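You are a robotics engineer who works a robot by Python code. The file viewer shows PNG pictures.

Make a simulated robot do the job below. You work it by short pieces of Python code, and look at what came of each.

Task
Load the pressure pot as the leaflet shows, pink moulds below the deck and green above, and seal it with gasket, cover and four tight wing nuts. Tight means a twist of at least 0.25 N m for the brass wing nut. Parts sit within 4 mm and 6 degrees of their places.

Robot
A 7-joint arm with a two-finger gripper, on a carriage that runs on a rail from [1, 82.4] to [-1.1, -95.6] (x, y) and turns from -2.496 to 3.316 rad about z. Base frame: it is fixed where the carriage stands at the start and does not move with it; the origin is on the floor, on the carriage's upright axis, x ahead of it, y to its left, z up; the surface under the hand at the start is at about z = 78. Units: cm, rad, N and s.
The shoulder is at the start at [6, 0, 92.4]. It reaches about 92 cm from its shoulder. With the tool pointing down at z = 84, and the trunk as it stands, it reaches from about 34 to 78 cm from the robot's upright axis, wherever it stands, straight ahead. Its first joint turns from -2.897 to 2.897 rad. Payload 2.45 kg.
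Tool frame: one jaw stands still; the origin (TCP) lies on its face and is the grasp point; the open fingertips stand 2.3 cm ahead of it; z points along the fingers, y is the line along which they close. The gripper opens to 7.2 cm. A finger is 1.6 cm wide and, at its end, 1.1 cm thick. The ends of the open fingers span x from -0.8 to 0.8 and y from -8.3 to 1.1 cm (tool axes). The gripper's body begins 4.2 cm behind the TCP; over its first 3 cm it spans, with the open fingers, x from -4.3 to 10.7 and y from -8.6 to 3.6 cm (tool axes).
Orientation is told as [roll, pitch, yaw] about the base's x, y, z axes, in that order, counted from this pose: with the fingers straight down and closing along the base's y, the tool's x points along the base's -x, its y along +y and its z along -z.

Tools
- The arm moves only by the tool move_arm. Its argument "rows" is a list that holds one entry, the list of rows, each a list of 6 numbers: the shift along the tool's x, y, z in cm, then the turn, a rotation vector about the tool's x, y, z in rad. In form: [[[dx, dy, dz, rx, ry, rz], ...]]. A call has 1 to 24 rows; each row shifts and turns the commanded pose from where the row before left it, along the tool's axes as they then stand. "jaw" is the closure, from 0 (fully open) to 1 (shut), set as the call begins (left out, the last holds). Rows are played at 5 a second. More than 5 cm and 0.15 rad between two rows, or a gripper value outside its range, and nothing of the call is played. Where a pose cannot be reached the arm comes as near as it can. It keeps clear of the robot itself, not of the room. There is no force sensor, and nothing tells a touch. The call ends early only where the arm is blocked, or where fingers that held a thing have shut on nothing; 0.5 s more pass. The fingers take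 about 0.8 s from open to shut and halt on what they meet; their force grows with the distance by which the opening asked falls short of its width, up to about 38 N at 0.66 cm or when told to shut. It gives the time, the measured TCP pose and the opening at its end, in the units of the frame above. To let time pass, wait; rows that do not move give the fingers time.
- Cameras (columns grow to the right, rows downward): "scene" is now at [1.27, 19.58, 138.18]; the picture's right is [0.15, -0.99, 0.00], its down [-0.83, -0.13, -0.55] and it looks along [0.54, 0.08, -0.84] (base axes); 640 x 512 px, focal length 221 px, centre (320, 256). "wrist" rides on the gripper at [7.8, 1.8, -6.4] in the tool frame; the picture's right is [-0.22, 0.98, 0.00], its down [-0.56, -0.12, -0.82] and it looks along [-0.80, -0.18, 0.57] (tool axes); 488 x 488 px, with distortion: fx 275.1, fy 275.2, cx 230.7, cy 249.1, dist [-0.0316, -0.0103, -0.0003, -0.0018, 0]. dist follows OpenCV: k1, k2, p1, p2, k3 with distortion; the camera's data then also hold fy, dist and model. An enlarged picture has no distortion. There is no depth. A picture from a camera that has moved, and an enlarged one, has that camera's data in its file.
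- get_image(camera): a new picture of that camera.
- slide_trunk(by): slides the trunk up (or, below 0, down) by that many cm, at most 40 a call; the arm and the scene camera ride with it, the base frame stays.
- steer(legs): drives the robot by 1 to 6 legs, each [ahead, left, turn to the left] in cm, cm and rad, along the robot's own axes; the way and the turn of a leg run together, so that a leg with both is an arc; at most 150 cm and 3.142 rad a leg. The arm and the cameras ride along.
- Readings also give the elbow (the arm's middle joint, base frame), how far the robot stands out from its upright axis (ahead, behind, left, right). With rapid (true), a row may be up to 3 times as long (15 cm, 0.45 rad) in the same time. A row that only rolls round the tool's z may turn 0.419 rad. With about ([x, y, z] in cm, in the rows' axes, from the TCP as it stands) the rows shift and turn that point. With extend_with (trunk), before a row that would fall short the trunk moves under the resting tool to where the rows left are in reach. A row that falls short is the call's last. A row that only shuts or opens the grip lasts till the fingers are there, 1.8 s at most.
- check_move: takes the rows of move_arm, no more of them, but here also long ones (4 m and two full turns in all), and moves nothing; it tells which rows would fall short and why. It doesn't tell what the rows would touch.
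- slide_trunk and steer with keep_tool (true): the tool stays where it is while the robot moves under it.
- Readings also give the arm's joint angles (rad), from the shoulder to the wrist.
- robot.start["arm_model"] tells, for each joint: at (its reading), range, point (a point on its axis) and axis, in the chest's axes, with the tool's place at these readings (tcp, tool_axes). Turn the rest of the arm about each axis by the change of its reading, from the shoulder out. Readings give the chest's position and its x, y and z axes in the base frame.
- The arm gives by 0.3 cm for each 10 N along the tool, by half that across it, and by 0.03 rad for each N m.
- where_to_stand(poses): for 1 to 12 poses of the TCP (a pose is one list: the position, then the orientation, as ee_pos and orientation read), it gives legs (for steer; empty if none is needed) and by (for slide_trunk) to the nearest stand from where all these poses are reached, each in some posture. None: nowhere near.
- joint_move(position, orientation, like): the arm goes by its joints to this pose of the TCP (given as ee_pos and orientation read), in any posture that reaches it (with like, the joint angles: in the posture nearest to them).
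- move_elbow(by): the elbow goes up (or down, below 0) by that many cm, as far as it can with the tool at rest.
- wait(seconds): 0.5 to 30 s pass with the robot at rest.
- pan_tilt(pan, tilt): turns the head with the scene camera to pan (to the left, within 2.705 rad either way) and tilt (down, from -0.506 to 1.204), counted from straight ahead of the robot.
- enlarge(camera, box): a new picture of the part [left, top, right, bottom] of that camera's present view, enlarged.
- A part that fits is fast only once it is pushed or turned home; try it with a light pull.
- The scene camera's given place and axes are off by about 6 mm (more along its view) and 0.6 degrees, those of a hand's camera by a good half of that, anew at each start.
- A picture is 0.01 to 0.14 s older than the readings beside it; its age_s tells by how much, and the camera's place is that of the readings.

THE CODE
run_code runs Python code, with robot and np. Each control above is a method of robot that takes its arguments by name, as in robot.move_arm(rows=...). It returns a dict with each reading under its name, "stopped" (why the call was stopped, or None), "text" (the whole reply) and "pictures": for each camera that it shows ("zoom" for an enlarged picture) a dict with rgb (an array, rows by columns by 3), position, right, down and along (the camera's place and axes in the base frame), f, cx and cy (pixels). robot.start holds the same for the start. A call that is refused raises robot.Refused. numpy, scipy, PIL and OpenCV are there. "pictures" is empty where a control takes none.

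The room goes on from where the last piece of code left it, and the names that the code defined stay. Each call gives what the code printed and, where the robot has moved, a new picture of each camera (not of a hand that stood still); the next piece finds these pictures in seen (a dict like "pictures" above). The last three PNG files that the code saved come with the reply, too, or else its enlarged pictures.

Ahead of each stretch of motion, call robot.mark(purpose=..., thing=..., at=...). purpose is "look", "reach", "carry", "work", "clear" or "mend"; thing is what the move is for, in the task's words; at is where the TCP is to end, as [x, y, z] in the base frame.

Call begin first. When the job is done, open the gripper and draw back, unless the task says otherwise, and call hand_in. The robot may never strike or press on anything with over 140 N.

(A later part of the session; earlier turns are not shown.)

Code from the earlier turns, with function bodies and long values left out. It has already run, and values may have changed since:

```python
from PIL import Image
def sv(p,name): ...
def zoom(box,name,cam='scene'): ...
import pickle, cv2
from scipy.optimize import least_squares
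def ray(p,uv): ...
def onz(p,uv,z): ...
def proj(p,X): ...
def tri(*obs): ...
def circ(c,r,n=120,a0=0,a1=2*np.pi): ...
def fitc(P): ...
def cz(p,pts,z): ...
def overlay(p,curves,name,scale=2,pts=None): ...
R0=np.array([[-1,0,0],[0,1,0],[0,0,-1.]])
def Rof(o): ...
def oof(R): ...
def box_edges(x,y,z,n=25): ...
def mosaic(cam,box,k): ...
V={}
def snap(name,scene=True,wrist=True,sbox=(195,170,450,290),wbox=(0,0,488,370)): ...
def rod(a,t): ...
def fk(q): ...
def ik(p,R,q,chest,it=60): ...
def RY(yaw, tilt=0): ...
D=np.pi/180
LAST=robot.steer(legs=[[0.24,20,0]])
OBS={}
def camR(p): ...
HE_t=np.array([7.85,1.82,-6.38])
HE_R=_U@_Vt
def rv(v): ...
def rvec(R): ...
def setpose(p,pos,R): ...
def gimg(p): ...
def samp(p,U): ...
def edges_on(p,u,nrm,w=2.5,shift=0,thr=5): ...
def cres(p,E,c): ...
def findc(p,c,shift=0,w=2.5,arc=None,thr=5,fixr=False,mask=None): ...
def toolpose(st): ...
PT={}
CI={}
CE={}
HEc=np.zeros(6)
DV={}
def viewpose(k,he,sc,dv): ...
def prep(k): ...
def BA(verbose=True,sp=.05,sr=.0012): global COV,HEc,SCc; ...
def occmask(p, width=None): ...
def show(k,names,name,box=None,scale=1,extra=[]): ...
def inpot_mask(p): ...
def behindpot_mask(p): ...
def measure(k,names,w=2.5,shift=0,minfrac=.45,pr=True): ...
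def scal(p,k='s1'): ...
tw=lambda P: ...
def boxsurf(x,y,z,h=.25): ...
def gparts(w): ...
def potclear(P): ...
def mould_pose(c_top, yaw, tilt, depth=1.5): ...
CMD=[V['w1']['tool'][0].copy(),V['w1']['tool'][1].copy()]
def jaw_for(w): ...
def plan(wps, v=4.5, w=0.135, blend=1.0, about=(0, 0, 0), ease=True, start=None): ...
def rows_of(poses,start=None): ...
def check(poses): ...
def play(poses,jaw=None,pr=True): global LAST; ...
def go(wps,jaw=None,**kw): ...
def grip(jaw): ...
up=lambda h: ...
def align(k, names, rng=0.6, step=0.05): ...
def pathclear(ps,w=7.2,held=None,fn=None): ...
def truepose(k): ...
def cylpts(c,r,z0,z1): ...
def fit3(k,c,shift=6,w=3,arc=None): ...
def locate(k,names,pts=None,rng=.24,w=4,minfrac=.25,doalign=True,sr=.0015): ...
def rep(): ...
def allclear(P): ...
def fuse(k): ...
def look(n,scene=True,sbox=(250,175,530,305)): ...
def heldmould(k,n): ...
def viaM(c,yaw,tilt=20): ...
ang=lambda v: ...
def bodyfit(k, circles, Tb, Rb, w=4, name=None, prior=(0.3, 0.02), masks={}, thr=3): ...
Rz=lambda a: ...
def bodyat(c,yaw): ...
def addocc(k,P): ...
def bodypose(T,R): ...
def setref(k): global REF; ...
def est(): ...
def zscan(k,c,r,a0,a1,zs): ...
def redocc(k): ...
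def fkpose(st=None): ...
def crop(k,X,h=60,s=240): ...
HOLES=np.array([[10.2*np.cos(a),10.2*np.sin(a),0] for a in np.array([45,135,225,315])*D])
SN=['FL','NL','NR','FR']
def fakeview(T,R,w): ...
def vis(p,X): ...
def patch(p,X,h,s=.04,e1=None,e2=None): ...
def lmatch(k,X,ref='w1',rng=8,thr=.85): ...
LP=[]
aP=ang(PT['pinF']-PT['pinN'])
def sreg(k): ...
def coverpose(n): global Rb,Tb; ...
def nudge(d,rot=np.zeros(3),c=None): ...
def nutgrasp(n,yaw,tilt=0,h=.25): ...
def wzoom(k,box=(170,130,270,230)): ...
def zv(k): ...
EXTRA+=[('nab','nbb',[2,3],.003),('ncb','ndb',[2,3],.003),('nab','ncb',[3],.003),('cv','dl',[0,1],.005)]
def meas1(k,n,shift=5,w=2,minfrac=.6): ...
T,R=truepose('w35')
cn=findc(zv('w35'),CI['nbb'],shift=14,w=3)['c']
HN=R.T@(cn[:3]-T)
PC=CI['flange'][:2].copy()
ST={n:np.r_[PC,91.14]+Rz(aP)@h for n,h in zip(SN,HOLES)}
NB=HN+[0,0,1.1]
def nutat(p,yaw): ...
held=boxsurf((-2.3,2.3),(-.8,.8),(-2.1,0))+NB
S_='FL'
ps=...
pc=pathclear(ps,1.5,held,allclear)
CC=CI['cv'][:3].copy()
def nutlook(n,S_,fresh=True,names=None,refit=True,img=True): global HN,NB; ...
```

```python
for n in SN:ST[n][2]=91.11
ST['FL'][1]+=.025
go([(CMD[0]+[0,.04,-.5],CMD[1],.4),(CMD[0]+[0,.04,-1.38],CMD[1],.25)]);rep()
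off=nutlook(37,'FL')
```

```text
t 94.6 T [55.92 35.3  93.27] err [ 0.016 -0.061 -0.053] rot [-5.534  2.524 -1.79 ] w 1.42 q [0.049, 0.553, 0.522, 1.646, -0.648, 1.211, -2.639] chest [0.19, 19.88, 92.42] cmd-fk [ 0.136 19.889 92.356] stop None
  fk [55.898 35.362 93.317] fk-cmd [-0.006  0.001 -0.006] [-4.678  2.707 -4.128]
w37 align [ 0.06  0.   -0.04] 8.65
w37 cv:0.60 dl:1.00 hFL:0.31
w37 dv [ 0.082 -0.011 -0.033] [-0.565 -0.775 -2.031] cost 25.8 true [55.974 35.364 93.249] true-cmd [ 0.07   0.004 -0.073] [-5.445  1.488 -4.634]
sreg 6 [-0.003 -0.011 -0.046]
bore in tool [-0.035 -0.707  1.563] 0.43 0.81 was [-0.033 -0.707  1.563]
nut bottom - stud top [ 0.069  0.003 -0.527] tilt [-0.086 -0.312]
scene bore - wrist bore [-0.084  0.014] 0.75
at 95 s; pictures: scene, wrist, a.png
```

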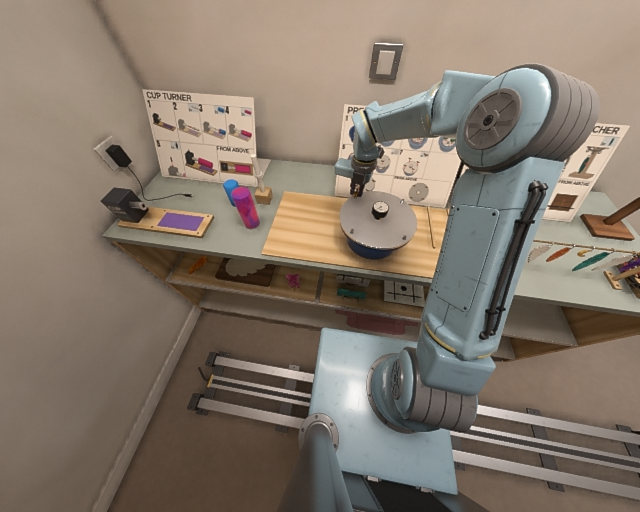

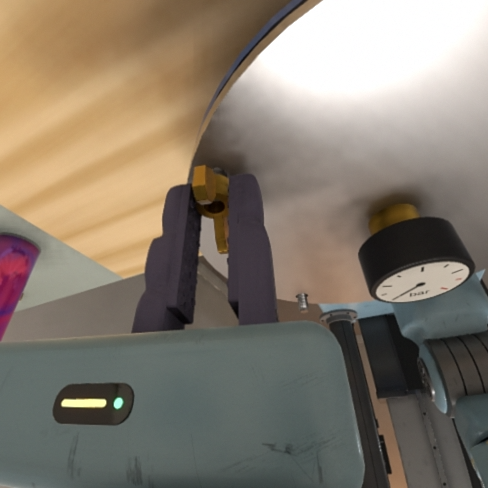

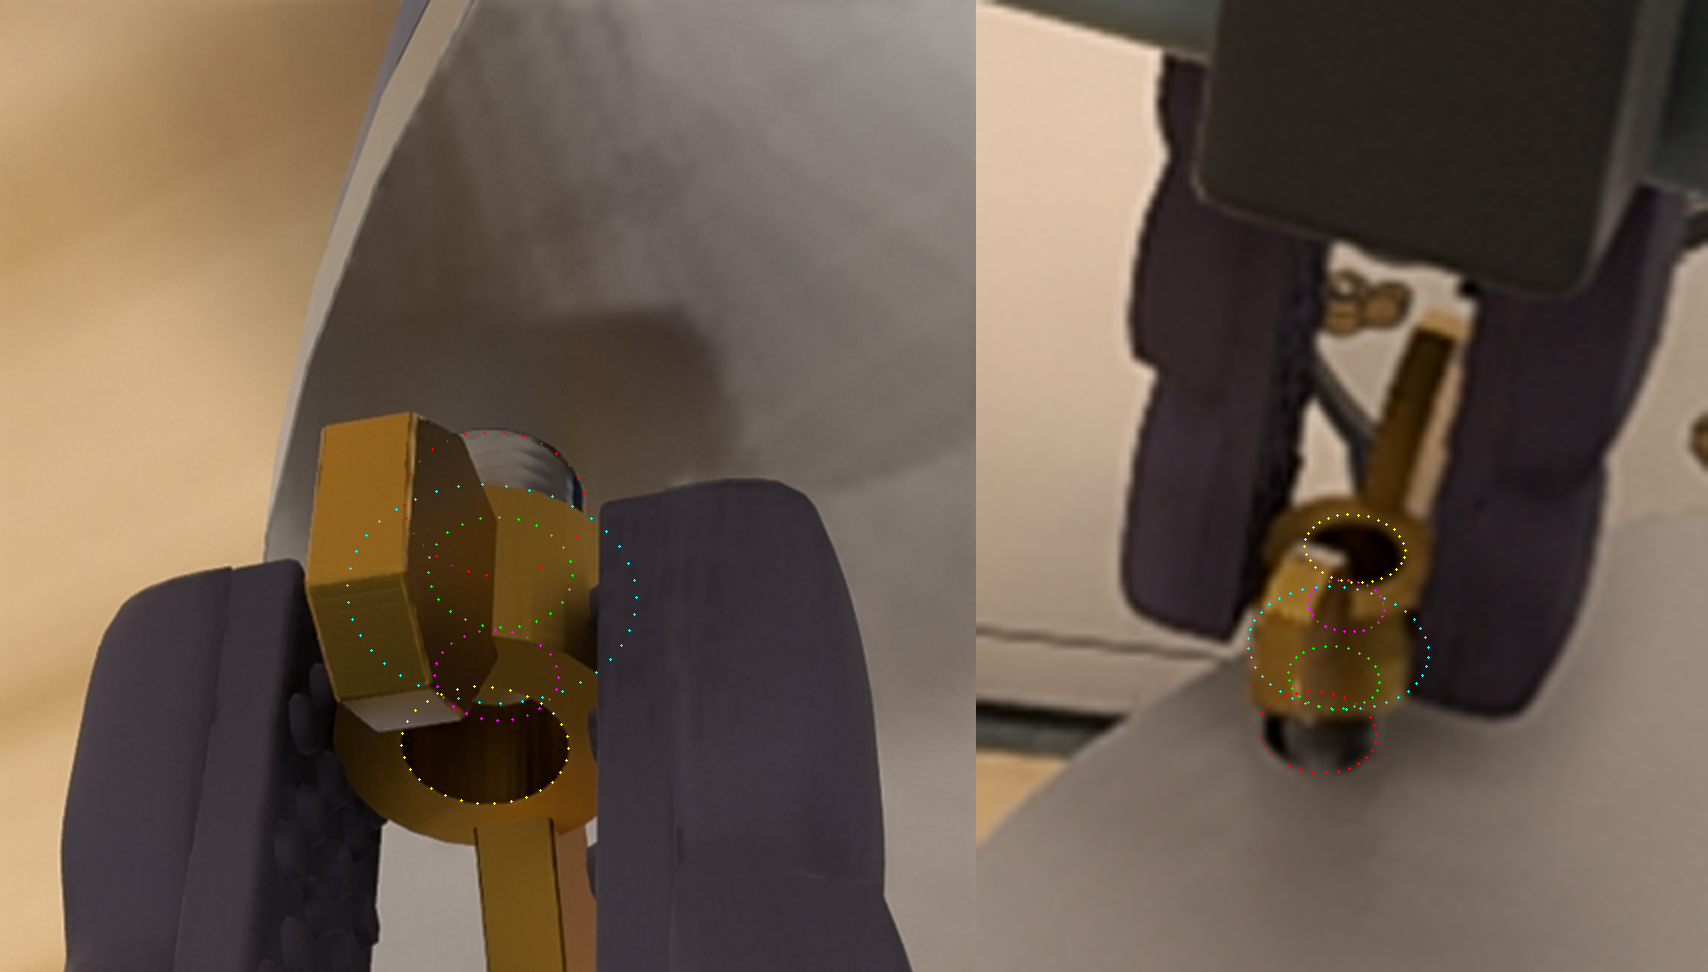

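```python
go([(CMD[0]+[-.01,0,-.55],CMD[1],.25)]);rep()
off=nutlook(38,'FL')
```

```text
t 95.5 T [55.92 35.37 93.07] err [0.026 0.009 0.297] rot [-1.931  0.519 -1.793] w 1.42 q [0.051, 0.557, 0.522, 1.651, -0.646, 1.197, -2.635] chest [0.17, 19.89, 92.43] cmd-fk [ 0.056 19.937 92.144] stop None
  fk [55.968 35.314 92.979] fk-cmd [ 0.074 -0.047  0.206] [-2.034  0.296 -2.818]
w38 align [ 0.04 -0.02 -0.08] 8.38
w38 cv:0.53 dl:1.00 hFL:0.31
w38 dv [ 0.044 -0.014 -0.077] [-1.265  0.247  0.234] cost 34.0 true [55.985 35.314 92.906] true-cmd [ 0.091 -0.047  0.134] [-3.361  0.426 -1.838]
sreg 5 [-0.018  0.    -0.016]
bore in tool [-0.018 -0.704  1.563] 0.43 0.83 was [-0.033 -0.707  1.563]
nut bottom - stud top [ 0.081 -0.041 -0.869] tilt [-0.025 -0.193]
scene bore - wrist bore [-0.079  0.   ] 0.85
at 96 s; pictures: scene, wrist, a.png
```

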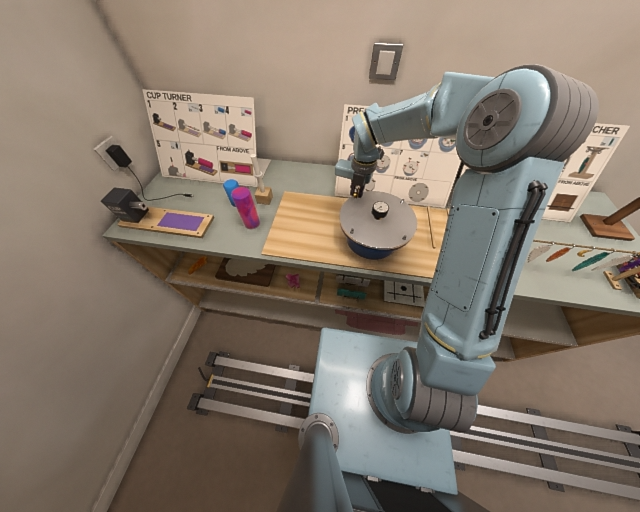

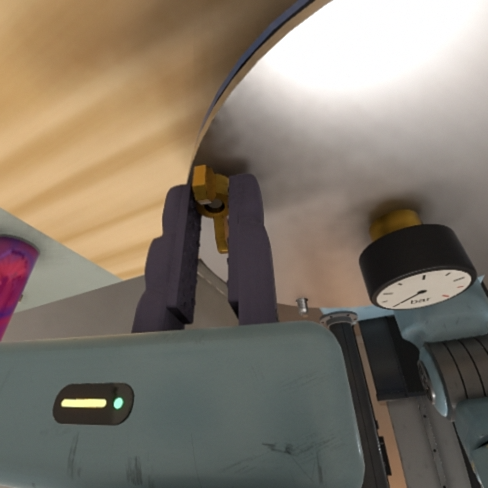

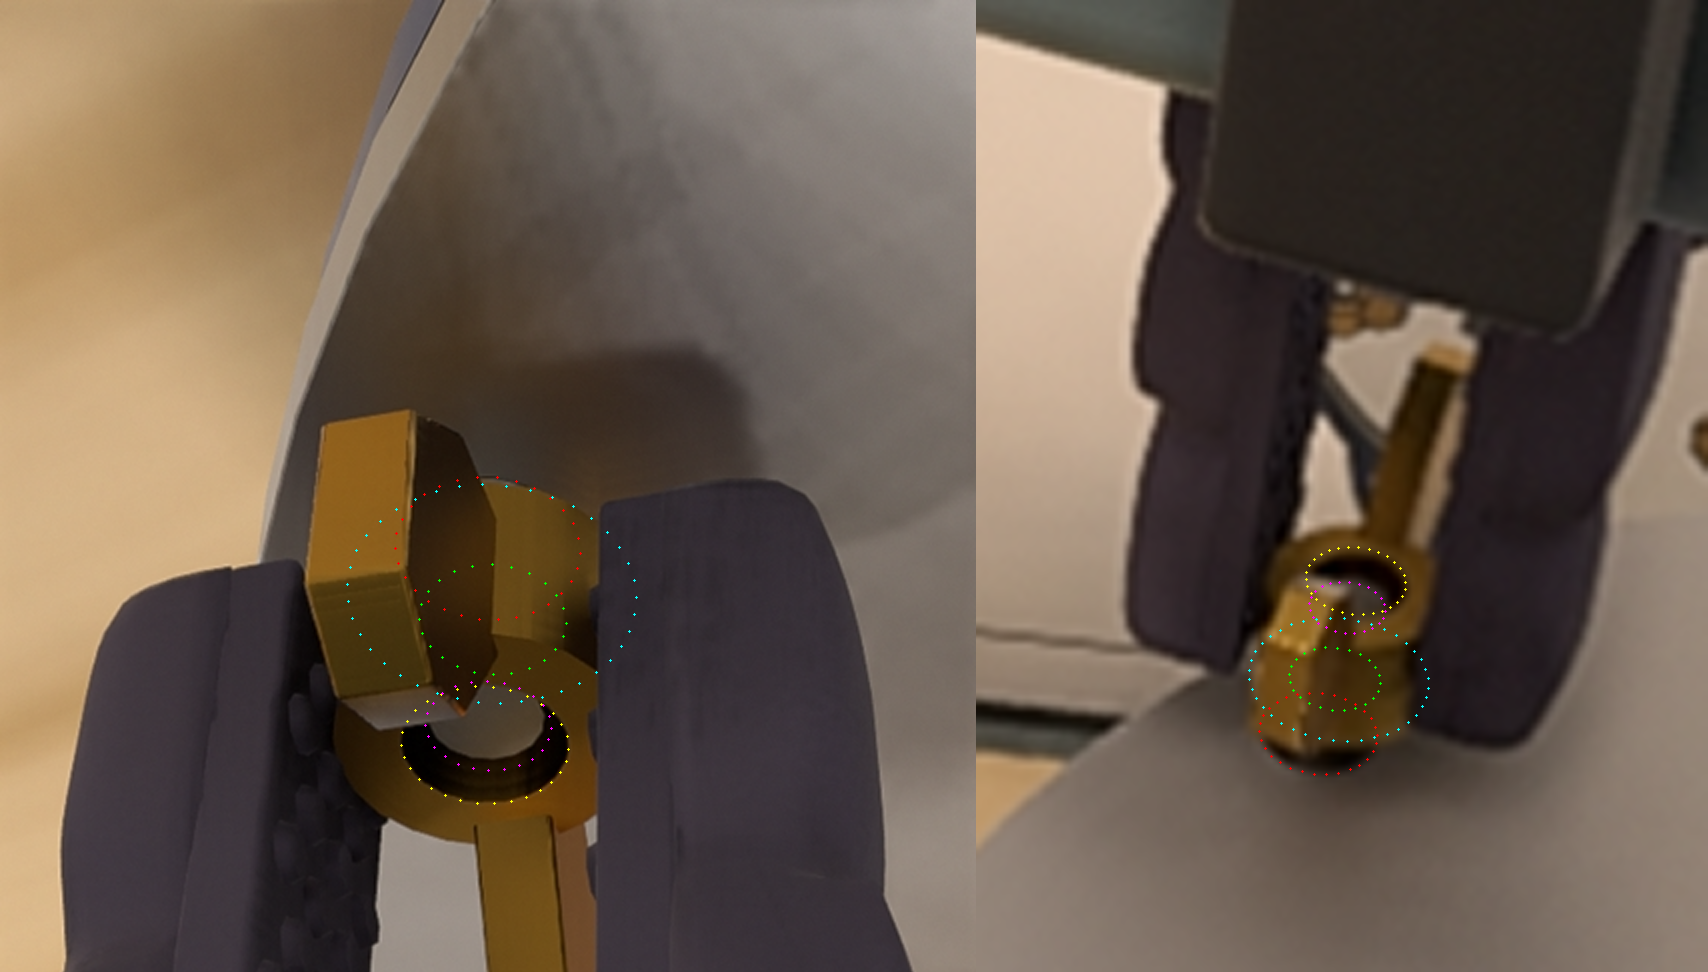

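```python
def turn(a,dz=0.,step=.3,jaw=None,shift=(0,0),ease=True):
    # clockwise seen from above by a (rad), about the held nut's axis
    global LAST
    n=max(1,int(np.ceil(abs(a)/step+(1 if ease and abs(a)>2*step else 0))));w=np.ones(n)
    if ease and n>2:w[0]=w[-1]=.5
    w/=w.sum();rows=[];T,R=CMD;P=T+R@NB
    for u in w:
        d=np.array([shift[0],shift[1],dz])*u;rows.append([float(x) for x in R.T@d]+[0.,0.,float(a*u)]);P=P+d;R=R@Rz(a*u)
    kw={} if jaw is None else dict(jaw=jaw)
    LAST=robot.move_arm(rows=[rows],about=[float(x) for x in NB],**kw);CMD[:]=[P-R@NB,R]
    T,R=toolpose(LAST);print('t',LAST['clock'],'yaw',round(oof(R)[2]/D,1),'err',T-CMD[0],'rot',rvec(R@CMD[1].T)*1e3,'w',LAST['width'],'q',LAST['joint angles'],'stop',LAST['stopped']);rep()
    if LAST['stopped']:print(LAST['text'])
robot.mark(purpose='work',thing='wing nut',at=(ST['FL']+up(1.25)).round(1).tolist())
try:turn(170*D,-.1)
except robot.Refused as e:
    print('refused',e);turn(170*D,-.1,step=.145)
off=nutlook(39,'FL',names=['cv','dl']);show('s39',['cv','dl'],'b.png',(500,40,1020,480),2)
```

```text
refused row 2 steps farther than a row can; nothing moved
t 100.3 yaw -5.1 err [ 0.075 -0.108  0.287] rot [-2.344 -3.808 -1.738] w 1.42 q [-0.433, 0.525, -0.148, 1.632, -0.23, 1.162, 0.026] stop None
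  fk [56.047 36.807 92.855] fk-cmd [-0.028  0.049  0.182] [-0.472 -0.19  -2.361]
w39 align [ 0.08 -0.06 -0.02] 5.98
w39 cv:0.88
w39 dv [ 0.06  -0.061 -0.009] [ 0.337 -0.344  0.288] cost 2.5 true [56.112 36.713 92.842] true-cmd [ 0.038 -0.046  0.17 ] [-0.84  -2.256 -1.66 ]
sreg 3 [-0.013 -0.007 -0.024]
bore in tool [-0.022 -0.705  1.563] 0.429 0.83 was [-0.033 -0.707  1.563]
nut bottom - stud top [ 0.032 -0.033 -0.93 ] tilt [ 0.129 -0.048]
scene bore - wrist bore [-0.006 -0.019] 0.75
at 100 s; pictures: scene, wrist, a.png, b.png
```

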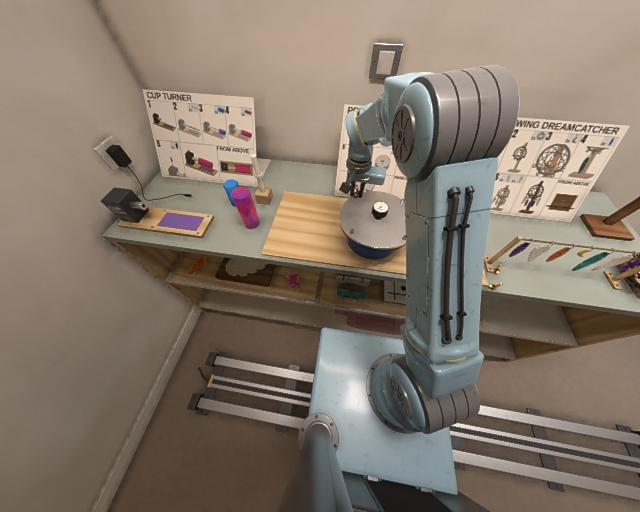

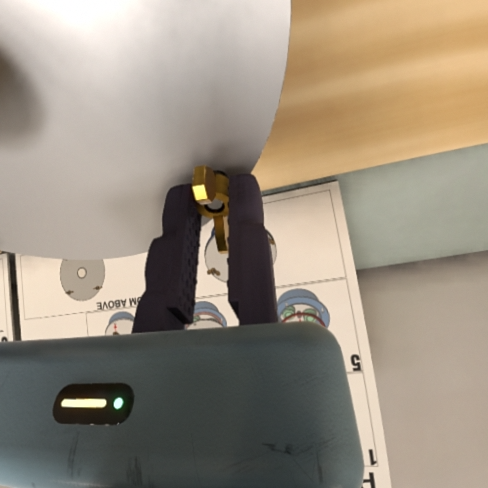

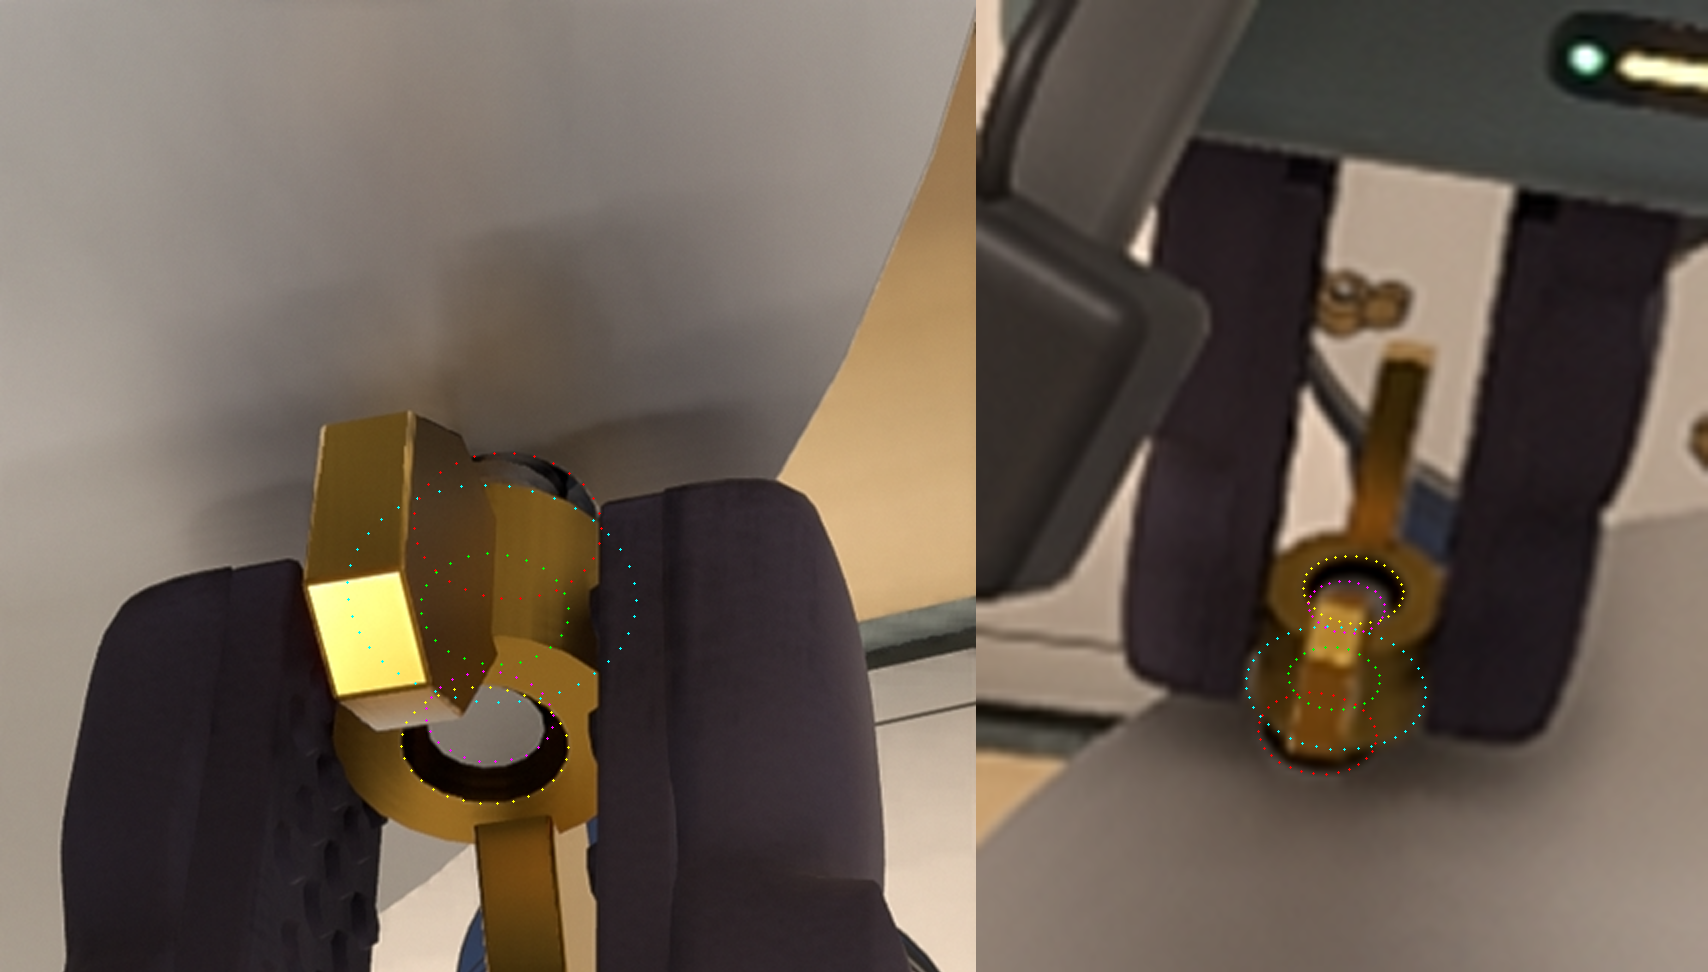

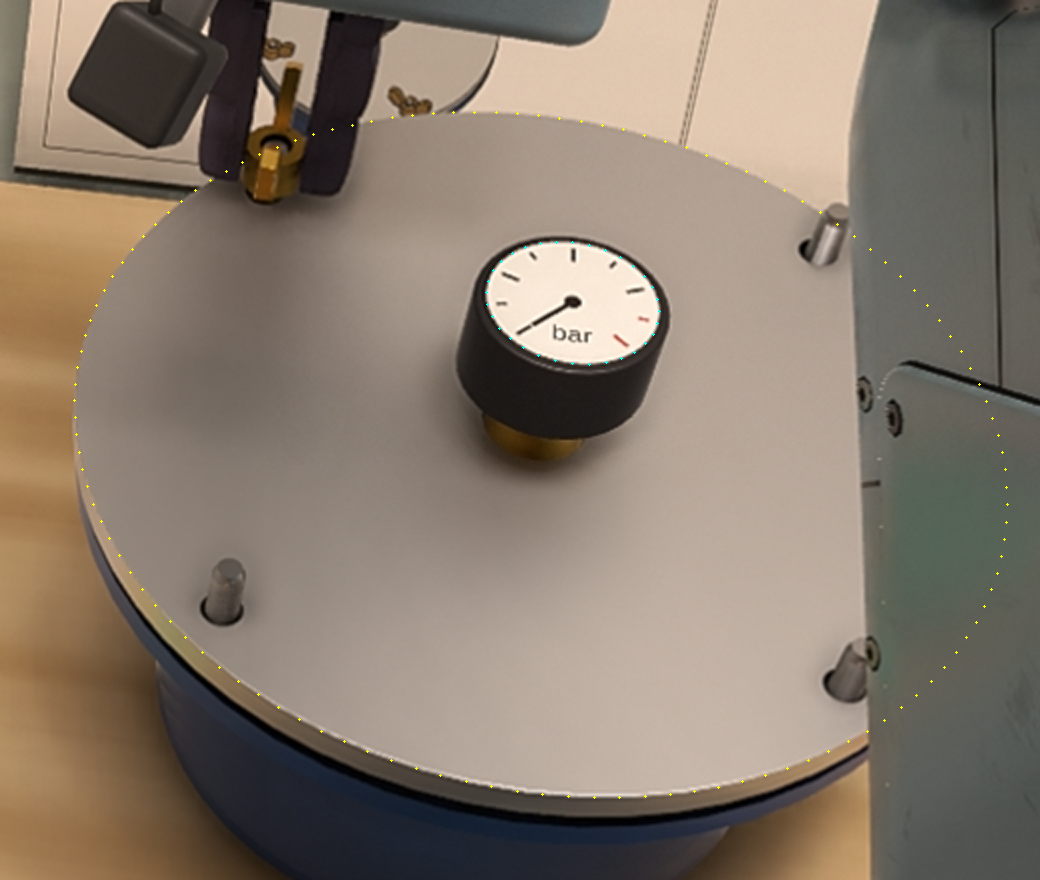

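```python
def turnposes(a,n=20):
    T,R=CMD;P=T+R@NB;return [(P-R@Rz(u*a)@NB,R@Rz(u*a)) for u in np.linspace(0,1,n+1)[1:]]
print(check(turnposes(200*D,24)))
def toolcam(p):
    setpose(p,R0@(HE_t+HEc[:3]),R0@rv(HEc[3:])@HE_R);return p
def studdepth(p=None,guess=None,name=None):
    # stud top above the hub's top, from a wrist close-up in tool axes
    if p is None:
        p=dict(robot.enlarge(camera='wrist',box=[155,115,275,235])['pictures']['zoom']);p['cx']-=.5;p['cy']-=.5
    p=toolcam(dict(p));m=R0@HN;r=findc(p,np.r_[m,.431],shift=6,w=3,thr=1.5,fixr=True);m=r['c'][:3];best=[]
    for dz in np.arange(-.4,.5,.01):
        for dy in(-.03,-.015,0,.015,.03):
            c=m+[0,dy,dz];a=proj(p,circ(c,.31,30,-1.5,1.5));b=proj(p,circ(c,.34,30,-1.5,1.5));best.append((np.sqrt(np.linalg.norm(samp(p,a)-samp(p,b),axis=1)).mean()*(np.ptp(samp(p,proj(p,circ(c,.26,10,-1.5,1.5))).mean(0))<35),dz,dy))
    s,dz,dy=max(best);print('bore',R0.T@m,round(r['frac'],2),'stud above hub',round(dz,3),round(s,1))
    if name:overlay(p,[circ(m,.431,30),circ(m+[0,dy,dz],.325,24)],name,2)
    return dz,p
studdepth(V['w38']['z']);studdepth(V['w39']['z'])
try:turn(95*D,0,.3)
except robot.Refused as e:
    print('refused',e);turn(95*D,-.03,step=.145)
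dz,p=studdepth(name='a.png')
```

```text
every row is in reach
bore [-0.017 -0.704  1.563] 0.84 stud above hub -0.22 7.7
bore [-0.022 -0.705  1.563] 0.81 stud above hub -0.16 10.4
t 102.0 yaw -100.0 err [ 0.183 -0.061  0.117] rot [-1.796  1.333 -0.672] w 1.42 q [-0.707, 0.599, -0.599, 1.611, 0.031, 1.236, 1.401] stop None
  fk [56.802 35.957 92.866] fk-cmd [ 0.055 -0.003  0.193] [-2.093  2.85   0.62 ]
bore [-0.021 -0.706  1.563] 0.81 stud above hub -0.13 7.8
at 102 s; pictures: scene, wrist, a.png
```

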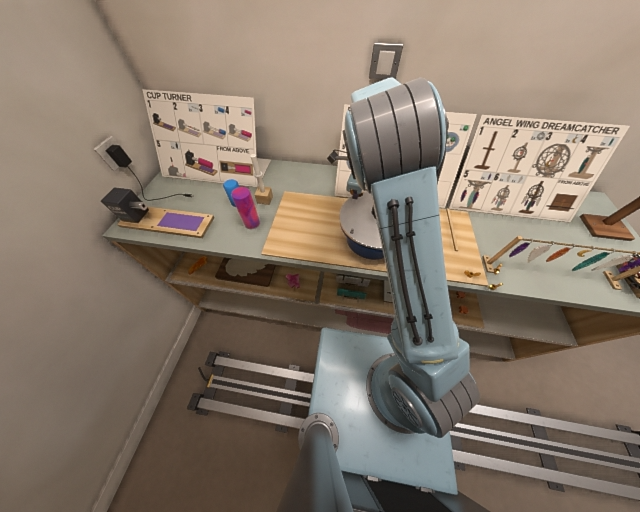

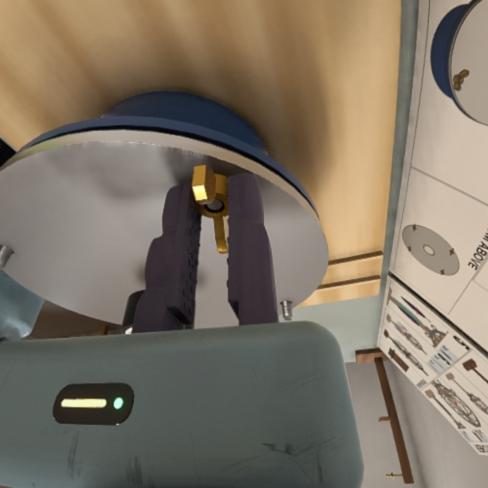

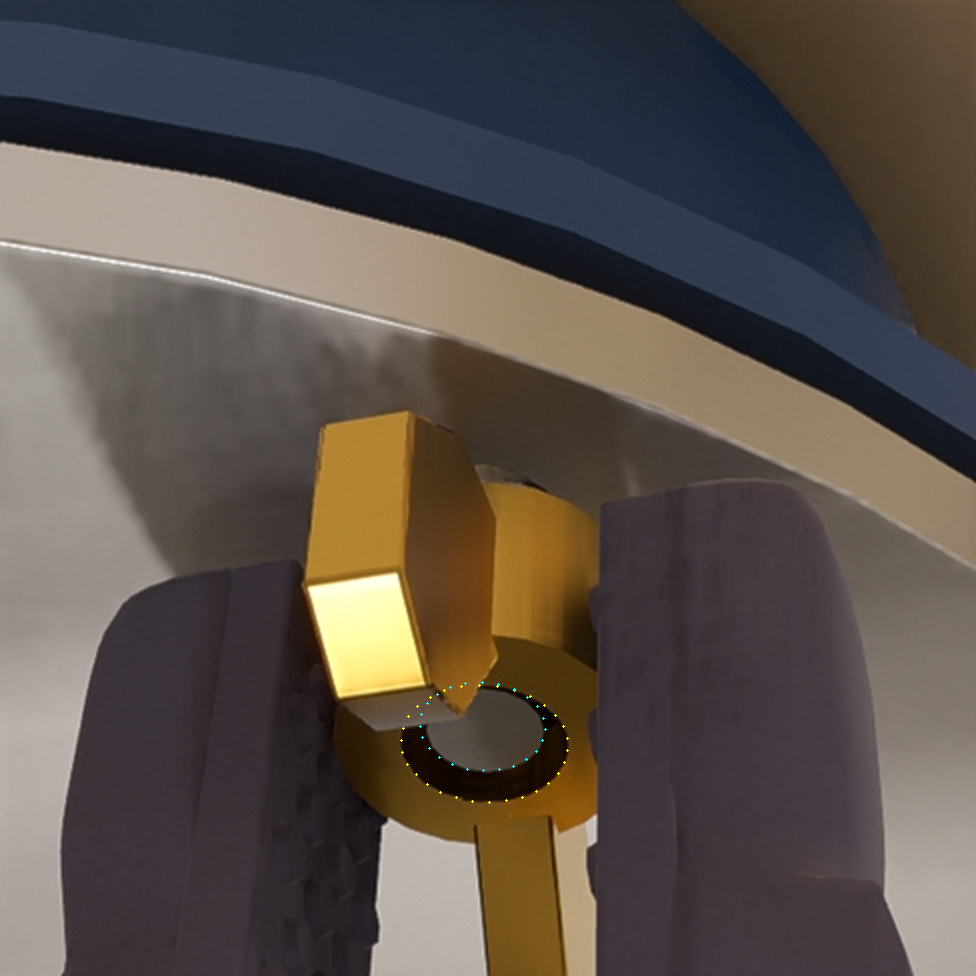

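```python
p=toolcam(p);m0=R0@np.array([-.021,-.706,1.563])
def wp(th,r,s,z,m=None):   # wing point; th = wing angle about tool z
    return (m0 if m is None else m)+R0@Rz(th)@np.array([r,s,-z])
obs=[((307,583),(400,572)),((338,698),(425,686)),((324,424),(409,412))];far=((476,825),(550,820))
def f(x):
    r=[]
    for i,(a,b) in enumerate(obs):r+=[proj(p,wp(x[0],x[2+2*i],-x[1],x[3+2*i]))*2+.5-a,proj(p,wp(x[0],x[2+2*i],x[1],x[3+2*i]))*2+.5-b]
    r+=[proj(p,wp(x[0],-x[8],-x[1],0))*2+.5-far[0],proj(p,wp(x[0],-x[8],x[1],0))*2+.5-far[1],[(x[3]+x[5]-2.15)*30]]
    return np.concatenate(r)
s=least_squares(f,[0,.2,2,1.1,1.5,1.1,2.3,.4,.65]);print(s.x,s.cost)
WT=s.x[1];PROF=[(s.x[6],s.x[7]),(s.x[2],s.x[3]),(s.x[4],s.x[5])]
def wingpts(th,m,Rm):
    P=[];Nn=[]
    for sg in(1,-1):
        for sd in(1,-1):
            prof=PROF+[(s_in,0)]
            for (r0,z0),(r1,z1) in zip(prof,prof[1:]):
                for u in np.linspace(.1,.9,6):
                    q=np.array([sg*(r0+u*(r1-r0)),sd*WT,-(z0+u*(z1-z0))]);P.append(q);Nn.append([0,.025,0])
    M=Rm@Rz(th);return m+np.array(P)@M.T,np.array(Nn)@M.T
s_in=s.x[8]
def wingangle(p,m,Rm,lo=-50,hi=50,st=.5):
    best=[];H,W=p['rgb'].shape[:2]
    for th in np.arange(lo,hi,st):
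        P,Nn=wingpts(th*D,m,Rm);a,b=proj(p,P+Nn),proj(p,P-Nn);ok=(a[:,1]<H-2)&(a[:,1]>1);best.append(((np.sqrt(np.linalg.norm(samp(p,a)-samp(p,b),axis=1))*ok).mean(),th))
    return max(best)[1]
def nutstate(name=None):
    p=dict(robot.enlarge(camera='wrist',box=[150,140,280,270])['pictures']['zoom']);p['cx']-=.5;p['cy']-=.5
    dz,p=studdepth(p);th=wingangle(p,R0@HN,R0);print('   wing',th)
    if name:overlay(p,[wingpts(th*D,R0@HN,R0)[0],circ(R0@HN+[0,0,dz],.325,24)],name,2)
    return dz,th
HN=np.array([-.021,-.706,1.563]);NB=HN+[0,0,1.1]
dz,th0=nutstate()
for i in range(2):
    turn(47.5*D,0,.3,ease=False);dz,th=nutstate('a.png')
    if abs(th-th0)>3:break
```

```text
[ 0.02   0.197  2.056  0.978  1.599  1.193  2.091 -0.009  0.609] 16.001941328024664
bore [-0.018 -0.705  1.563] 0.86 stud above hub -0.13 7.7
   wing 1.0
t 103.0 yaw -147.7 err [ 0.065 -0.149  0.207] rot [-0.844 -0.536 -2.639] w 1.42 q [-0.841, 0.658, -0.836, 1.63, 0.175, 1.293, 2.07] stop None
  fk [56.51  35.457 92.89 ] fk-cmd [ 0.065 -0.021  0.217] [ 1.237  0.822 -2.292]
bore [-0.02  -0.705  1.563] 0.84 stud above hub -0.11 6.7
   wing 1.0
t 104.0 yaw 164.7 err [ 0.174 -0.225  0.357] rot [ 1.93  -0.523 -5.793] w 1.42 q [-0.97, 0.756, -1.086, 1.656, 0.321, 1.395, 2.716] stop None
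  fk [55.939 35.251 92.846] fk-cmd [ 0.053 -0.125  0.174] [ 1.888 -0.796 -7.166]
bore [-0.019 -0.703  1.563] 0.89 stud above hub -0.1 7.6
   wing 1.5
at 104 s; pictures: scene, wrist, a.png
```

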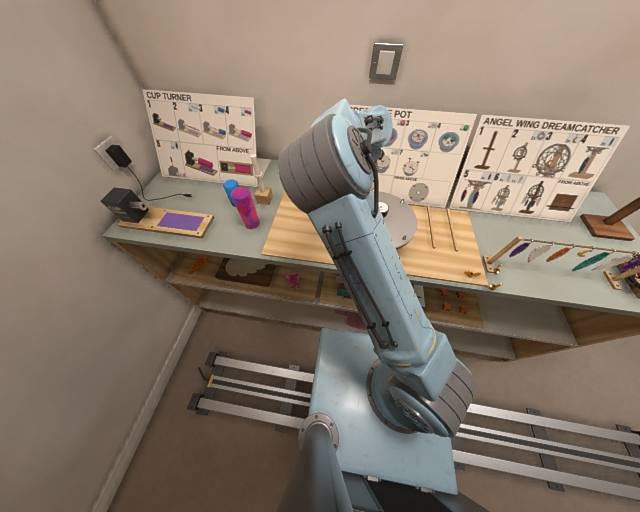

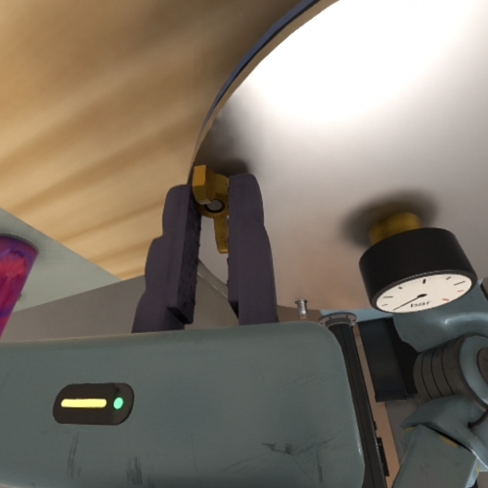

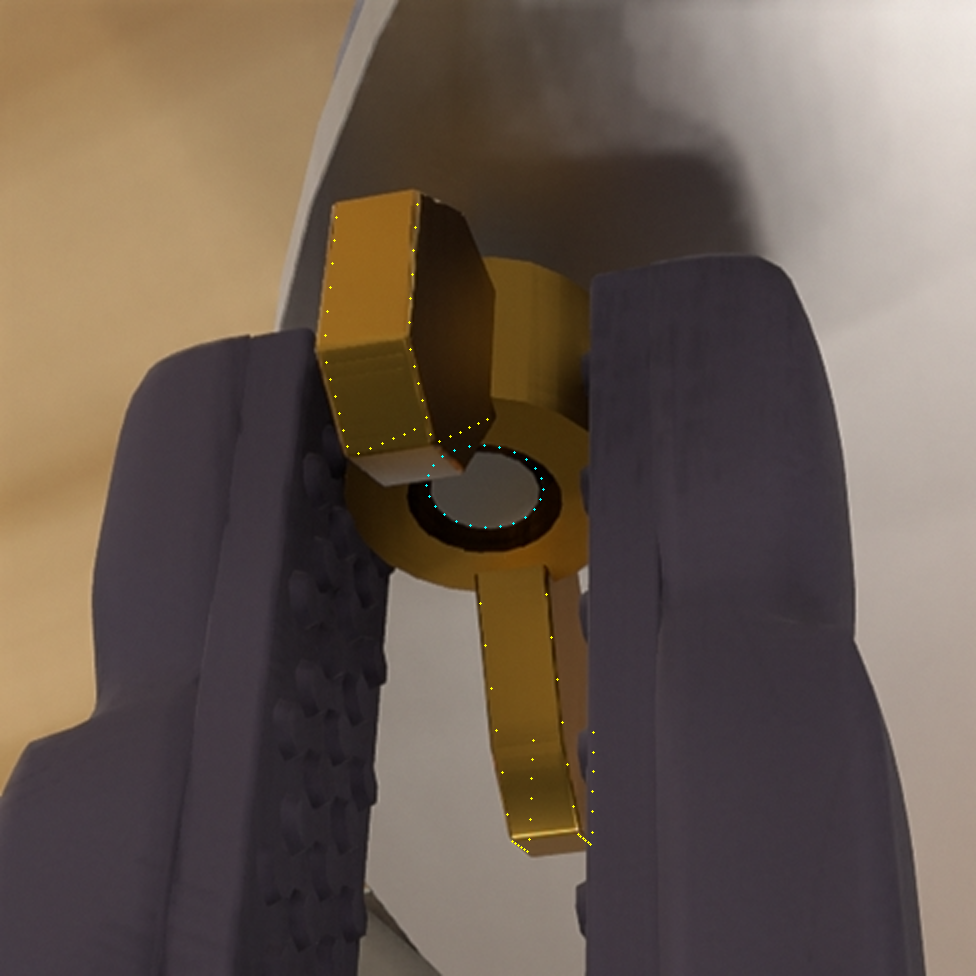

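```python
a=V['w1']['rgb'][620:740,1150:1310];Image.fromarray(cv2.resize(a,None,fx=6,fy=6,interpolation=cv2.INTER_CUBIC)[::-1,::-1]).save('a.png')
a=V['w39']['rgb'][620:900,560:900];Image.fromarray(cv2.resize(a,None,fx=3,fy=3,interpolation=cv2.INTER_CUBIC)[::-1,::-1]).save('b.png')
a=V['w33']['rgb'][830:960,400:640];Image.fromarray(cv2.resize(a,None,fx=5,fy=5,interpolation=cv2.INTER_CUBIC)[::-1,::-1]).save('c.png')
```

```text
at 104 s; pictures: a.png, b.png, c.png
```

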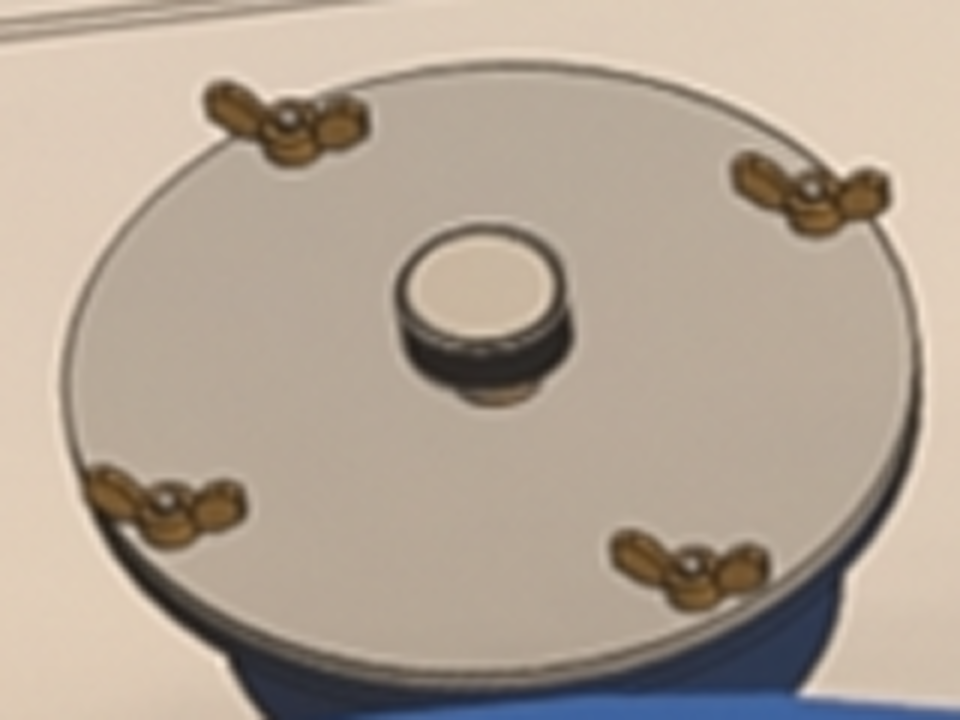

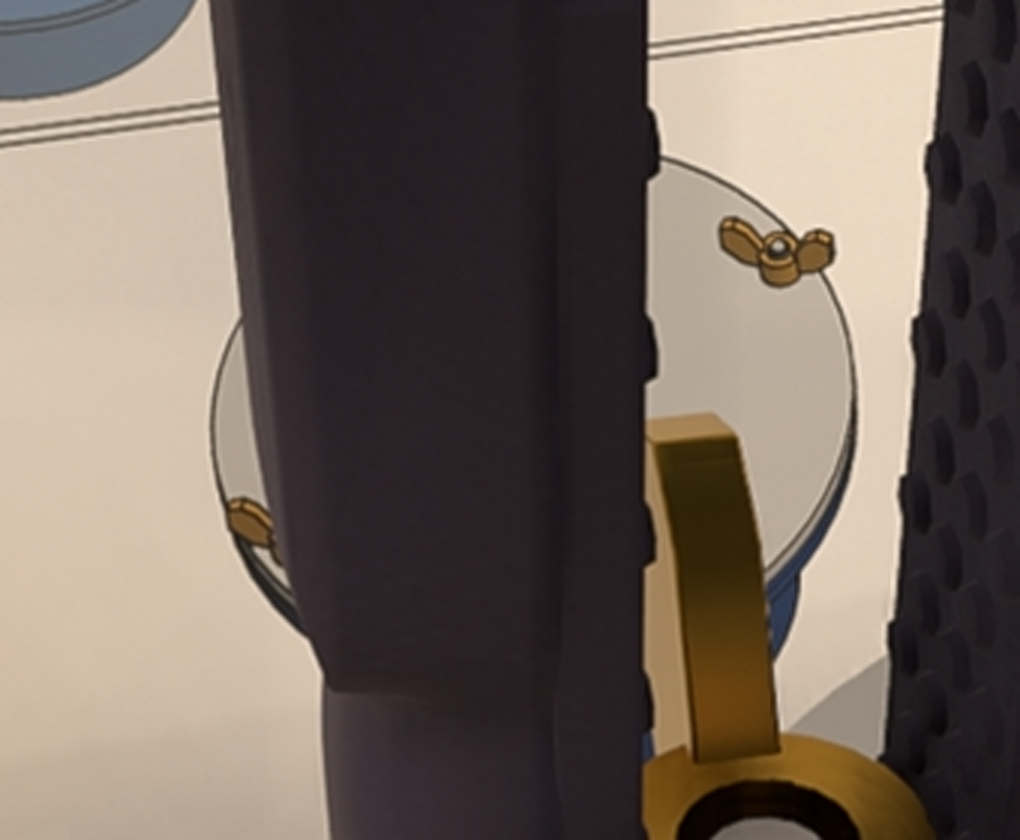

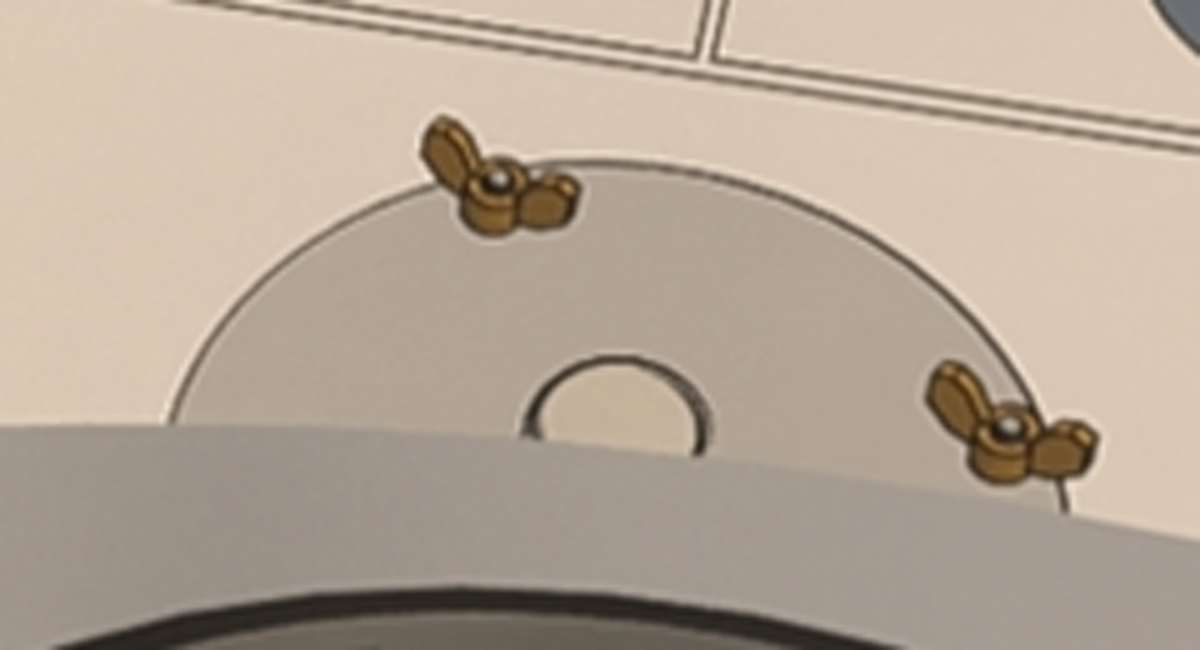

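```python
def send_about(seq,jaw=None):
    # seq: list of (world shift, roll); the nut-axis point NB is moved
    global LAST
    rows=[];T,R=CMD;P=T+R@NB
    for d,a in seq:
        d=np.array(d,float);rows.append([float(x) for x in R.T@d]+[0.,0.,float(a)]);P=P+d;R=R@Rz(a)
    kw={} if jaw is None else dict(jaw=jaw)
    LAST=robot.move_arm(rows=[rows],about=[float(x) for x in NB],**kw);CMD[:]=[P-R@NB,R]
    T,R=toolpose(LAST);print('t',LAST['clock'],'yaw',round(oof(R)[2]/D,1),'err',T-CMD[0],'rot',rvec(R@CMD[1].T)*1e3,'w',LAST['width'],'q',LAST['joint angles'],'stop',LAST['stopped']);rep()
    if LAST['stopped']:print(LAST['text']);raise RuntimeError('stopped')
def regrip(back,dz=0.):
    n=int(np.ceil(back/.41+1));w=np.ones(n);w[0]=w[-1]=.5;w/=w.sum();y0=CMD[1][:,1];y1=(CMD[1]@Rz(-back))[:,1]
    grip(jaw_for(2.9))
    send_about([(y0*.5+up(.5),0),(y0*.1+up(2.1),0)]+[(np.zeros(3),-back*u) for u in w]+[((y1-y0)*.6+up(-.6),0),(up(-1.3),0),(-y1*.2+up(-.6+dz),0),(-y1*.4+up(-.1),0)])
regrip(360*D,.12)
grip(1.0)
def refit_hn():
    global HN,NB
    p=dict(robot.enlarge(camera='wrist',box=[150,140,280,270])['pictures']['zoom']);p['cx']-=.5;p['cy']-=.5;toolcam(p)
    r=findc(p,np.r_[R0@HN,.431],shift=14,w=3,thr=1.5);r=findc(p,r['c'],w=2,thr=1.5);print('bore',R0.T@r['c'][:3],r['c'][3],r['frac']);return R0.T@r['c'][:3]
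off=nutlook(40,'FL');refit_hn()
```

```text
t 104.5 T [55.94 35.29 92.81] err [ 0.054 -0.085  0.137] rot [-1.931  0.522 -4.793] w 2.89 q [-0.972, 0.757, -1.086, 1.656, 0.319, 1.395, 2.716] chest [0.19, 19.87, 92.42] cmd-fk [ 0.117 19.947 92.217] stop None
Traceback (most recent call last):
  File "code79", line 16, in <module>
    regrip(360*D,.12)
    ~~~~~~^^^^^^^^^^^
  File "code79", line 15, in regrip
    send_about([(y0*.5+up(.5),0),(y0*.1+up(2.1),0)]+[(np.zeros(3),-back*u) for u in w]+[((y1-y0)*.6+up(-.6),0),(up(-1.3),0),(-y1*.2+up(-.6+dz),0),(-y1*.4+up(-.1),0)])
    ~~~~~~~~~~^^^^^^^^^^^^^^^^^^^^^^^^^^^^^^^^^^^^^^^^^^^^^^^^^^^^^^^^^^^^^^^^^^^^^^^^^^^^^^^^^^^^^^^^^^^^^^^^^^^^^^^^^^^^^^^^^^^^^^^^^^^^^^^^^^^^^^^^^^^^^^^^^^^^^^^^
  File "code79", line 9, in send_about
    LAST=robot.move_arm(rows=[rows],about=[float(x) for x in NB],**kw);CMD[:]=[P-R@NB,R]
Refused: row 4 steps farther than a row can; nothing moved
at 105 s; pictures: scene, wrist
```

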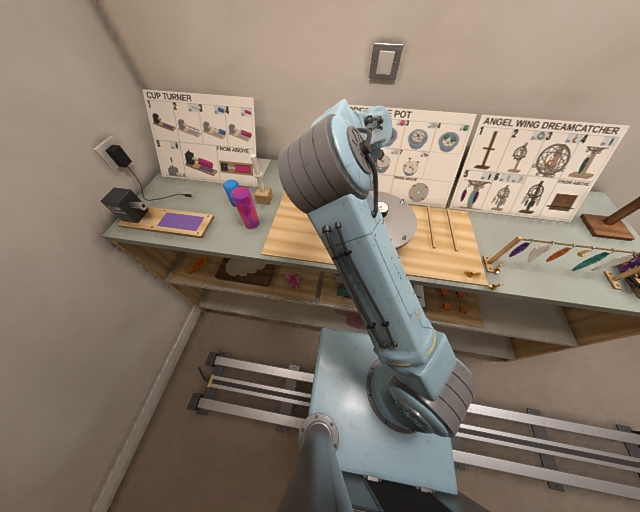

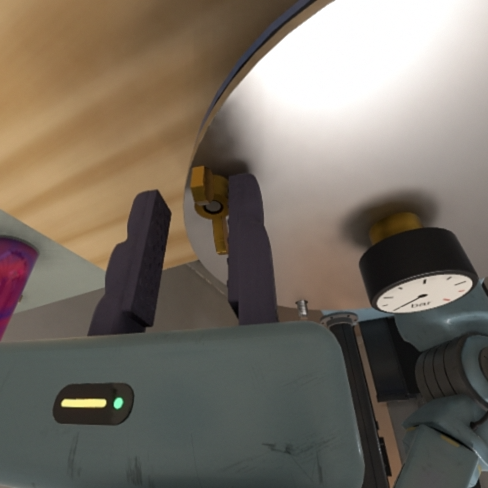

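```python
def unwind(back,dz=0.):
    n=int(np.ceil(back/.415+1));w=np.ones(n);w[0]=w[-1]=.5;w=np.cumsum(w)/w.sum();T,R=CMD;R1=R@Rz(-back);T1=T+R@NB-R1@NB+up(dz);y0,y1=R[:,1],R1[:,1];A=T+y0*.6+up(2.6)
    play([(T+y0*.5+up(.5),R),(A,R)]+[(A,R@Rz(-back*u)) for u in w]+[(T1+y1*.6+up(2.),R1),(T1+y1*.6+up(.8),R1),(T1+y1*.4+up(.2),R1),(T1,R1)])
unwind(360*D,.12);rep()
grip(1.0)
def refit_hn():
    p=dict(robot.enlarge(camera='wrist',box=[150,140,280,270])['pictures']['zoom']);p['cx']-=.5;p['cy']-=.5;toolcam(p)
    r=findc(p,np.r_[R0@HN,.431],shift=14,w=3,thr=1.5);r=findc(p,r['c'],w=2,thr=1.5);print('bore',R0.T@r['c'][:3],r['c'][3],r['frac']);return R0.T@r['c'][:3]
off=nutlook(40,'FL');refit_hn()
```

```text
t 109.5 T [56.08 35.19 92.88] err [ 0.194 -0.185  0.087] rot [-5.349 -0.625 -4.798] w 2.89 q [0.021, 0.55, 0.476, 1.653, -0.616, 1.187, -2.655] chest [0.18, 19.86, 92.44] cmd-fk [ 0.068 19.976 92.297] stop None
  fk [55.948 35.289 92.845] fk-cmd [ 0.062 -0.086  0.053] [-3.613  1.156 -2.288]
t 110.3 T [56.06 35.25 93.02] err [ 0.174 -0.125  0.227] rot [-6.834 -2.301 -2.805] w 1.43 q [0.019, 0.55, 0.475, 1.651, -0.62, 1.187, -2.653] chest [0.19, 19.87, 92.43] cmd-fk [-0.012 19.959 92.249] stop None
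w40 align [ 0.02  0.   -0.02] 8.18
w40 cv:0.44 dl:1.00 hFL:0.40
w40 dv [-0.039  0.057 -0.028] [-0.213 -0.466  8.174] cost 65.0 true [55.991 35.362 92.872] true-cmd [ 0.106 -0.013  0.08 ] [-6.873 -3.169  6.735]
sreg 6 [-0.011 -0.005 -0.017]
bore in tool [-0.001 -0.677  1.563] 0.425 0.84 was [-0.021 -0.706  1.563]
nut bottom - stud top [ 0.102 -0.004 -0.905] tilt [ 0.183 -0.393]
scene bore - wrist bore [-0.172 -0.041] 0.7
bore [-0.    -0.677  1.563] 0.4258749733317696 0.8607594936708861
at 110 s; pictures: scene, wrist, a.png
```

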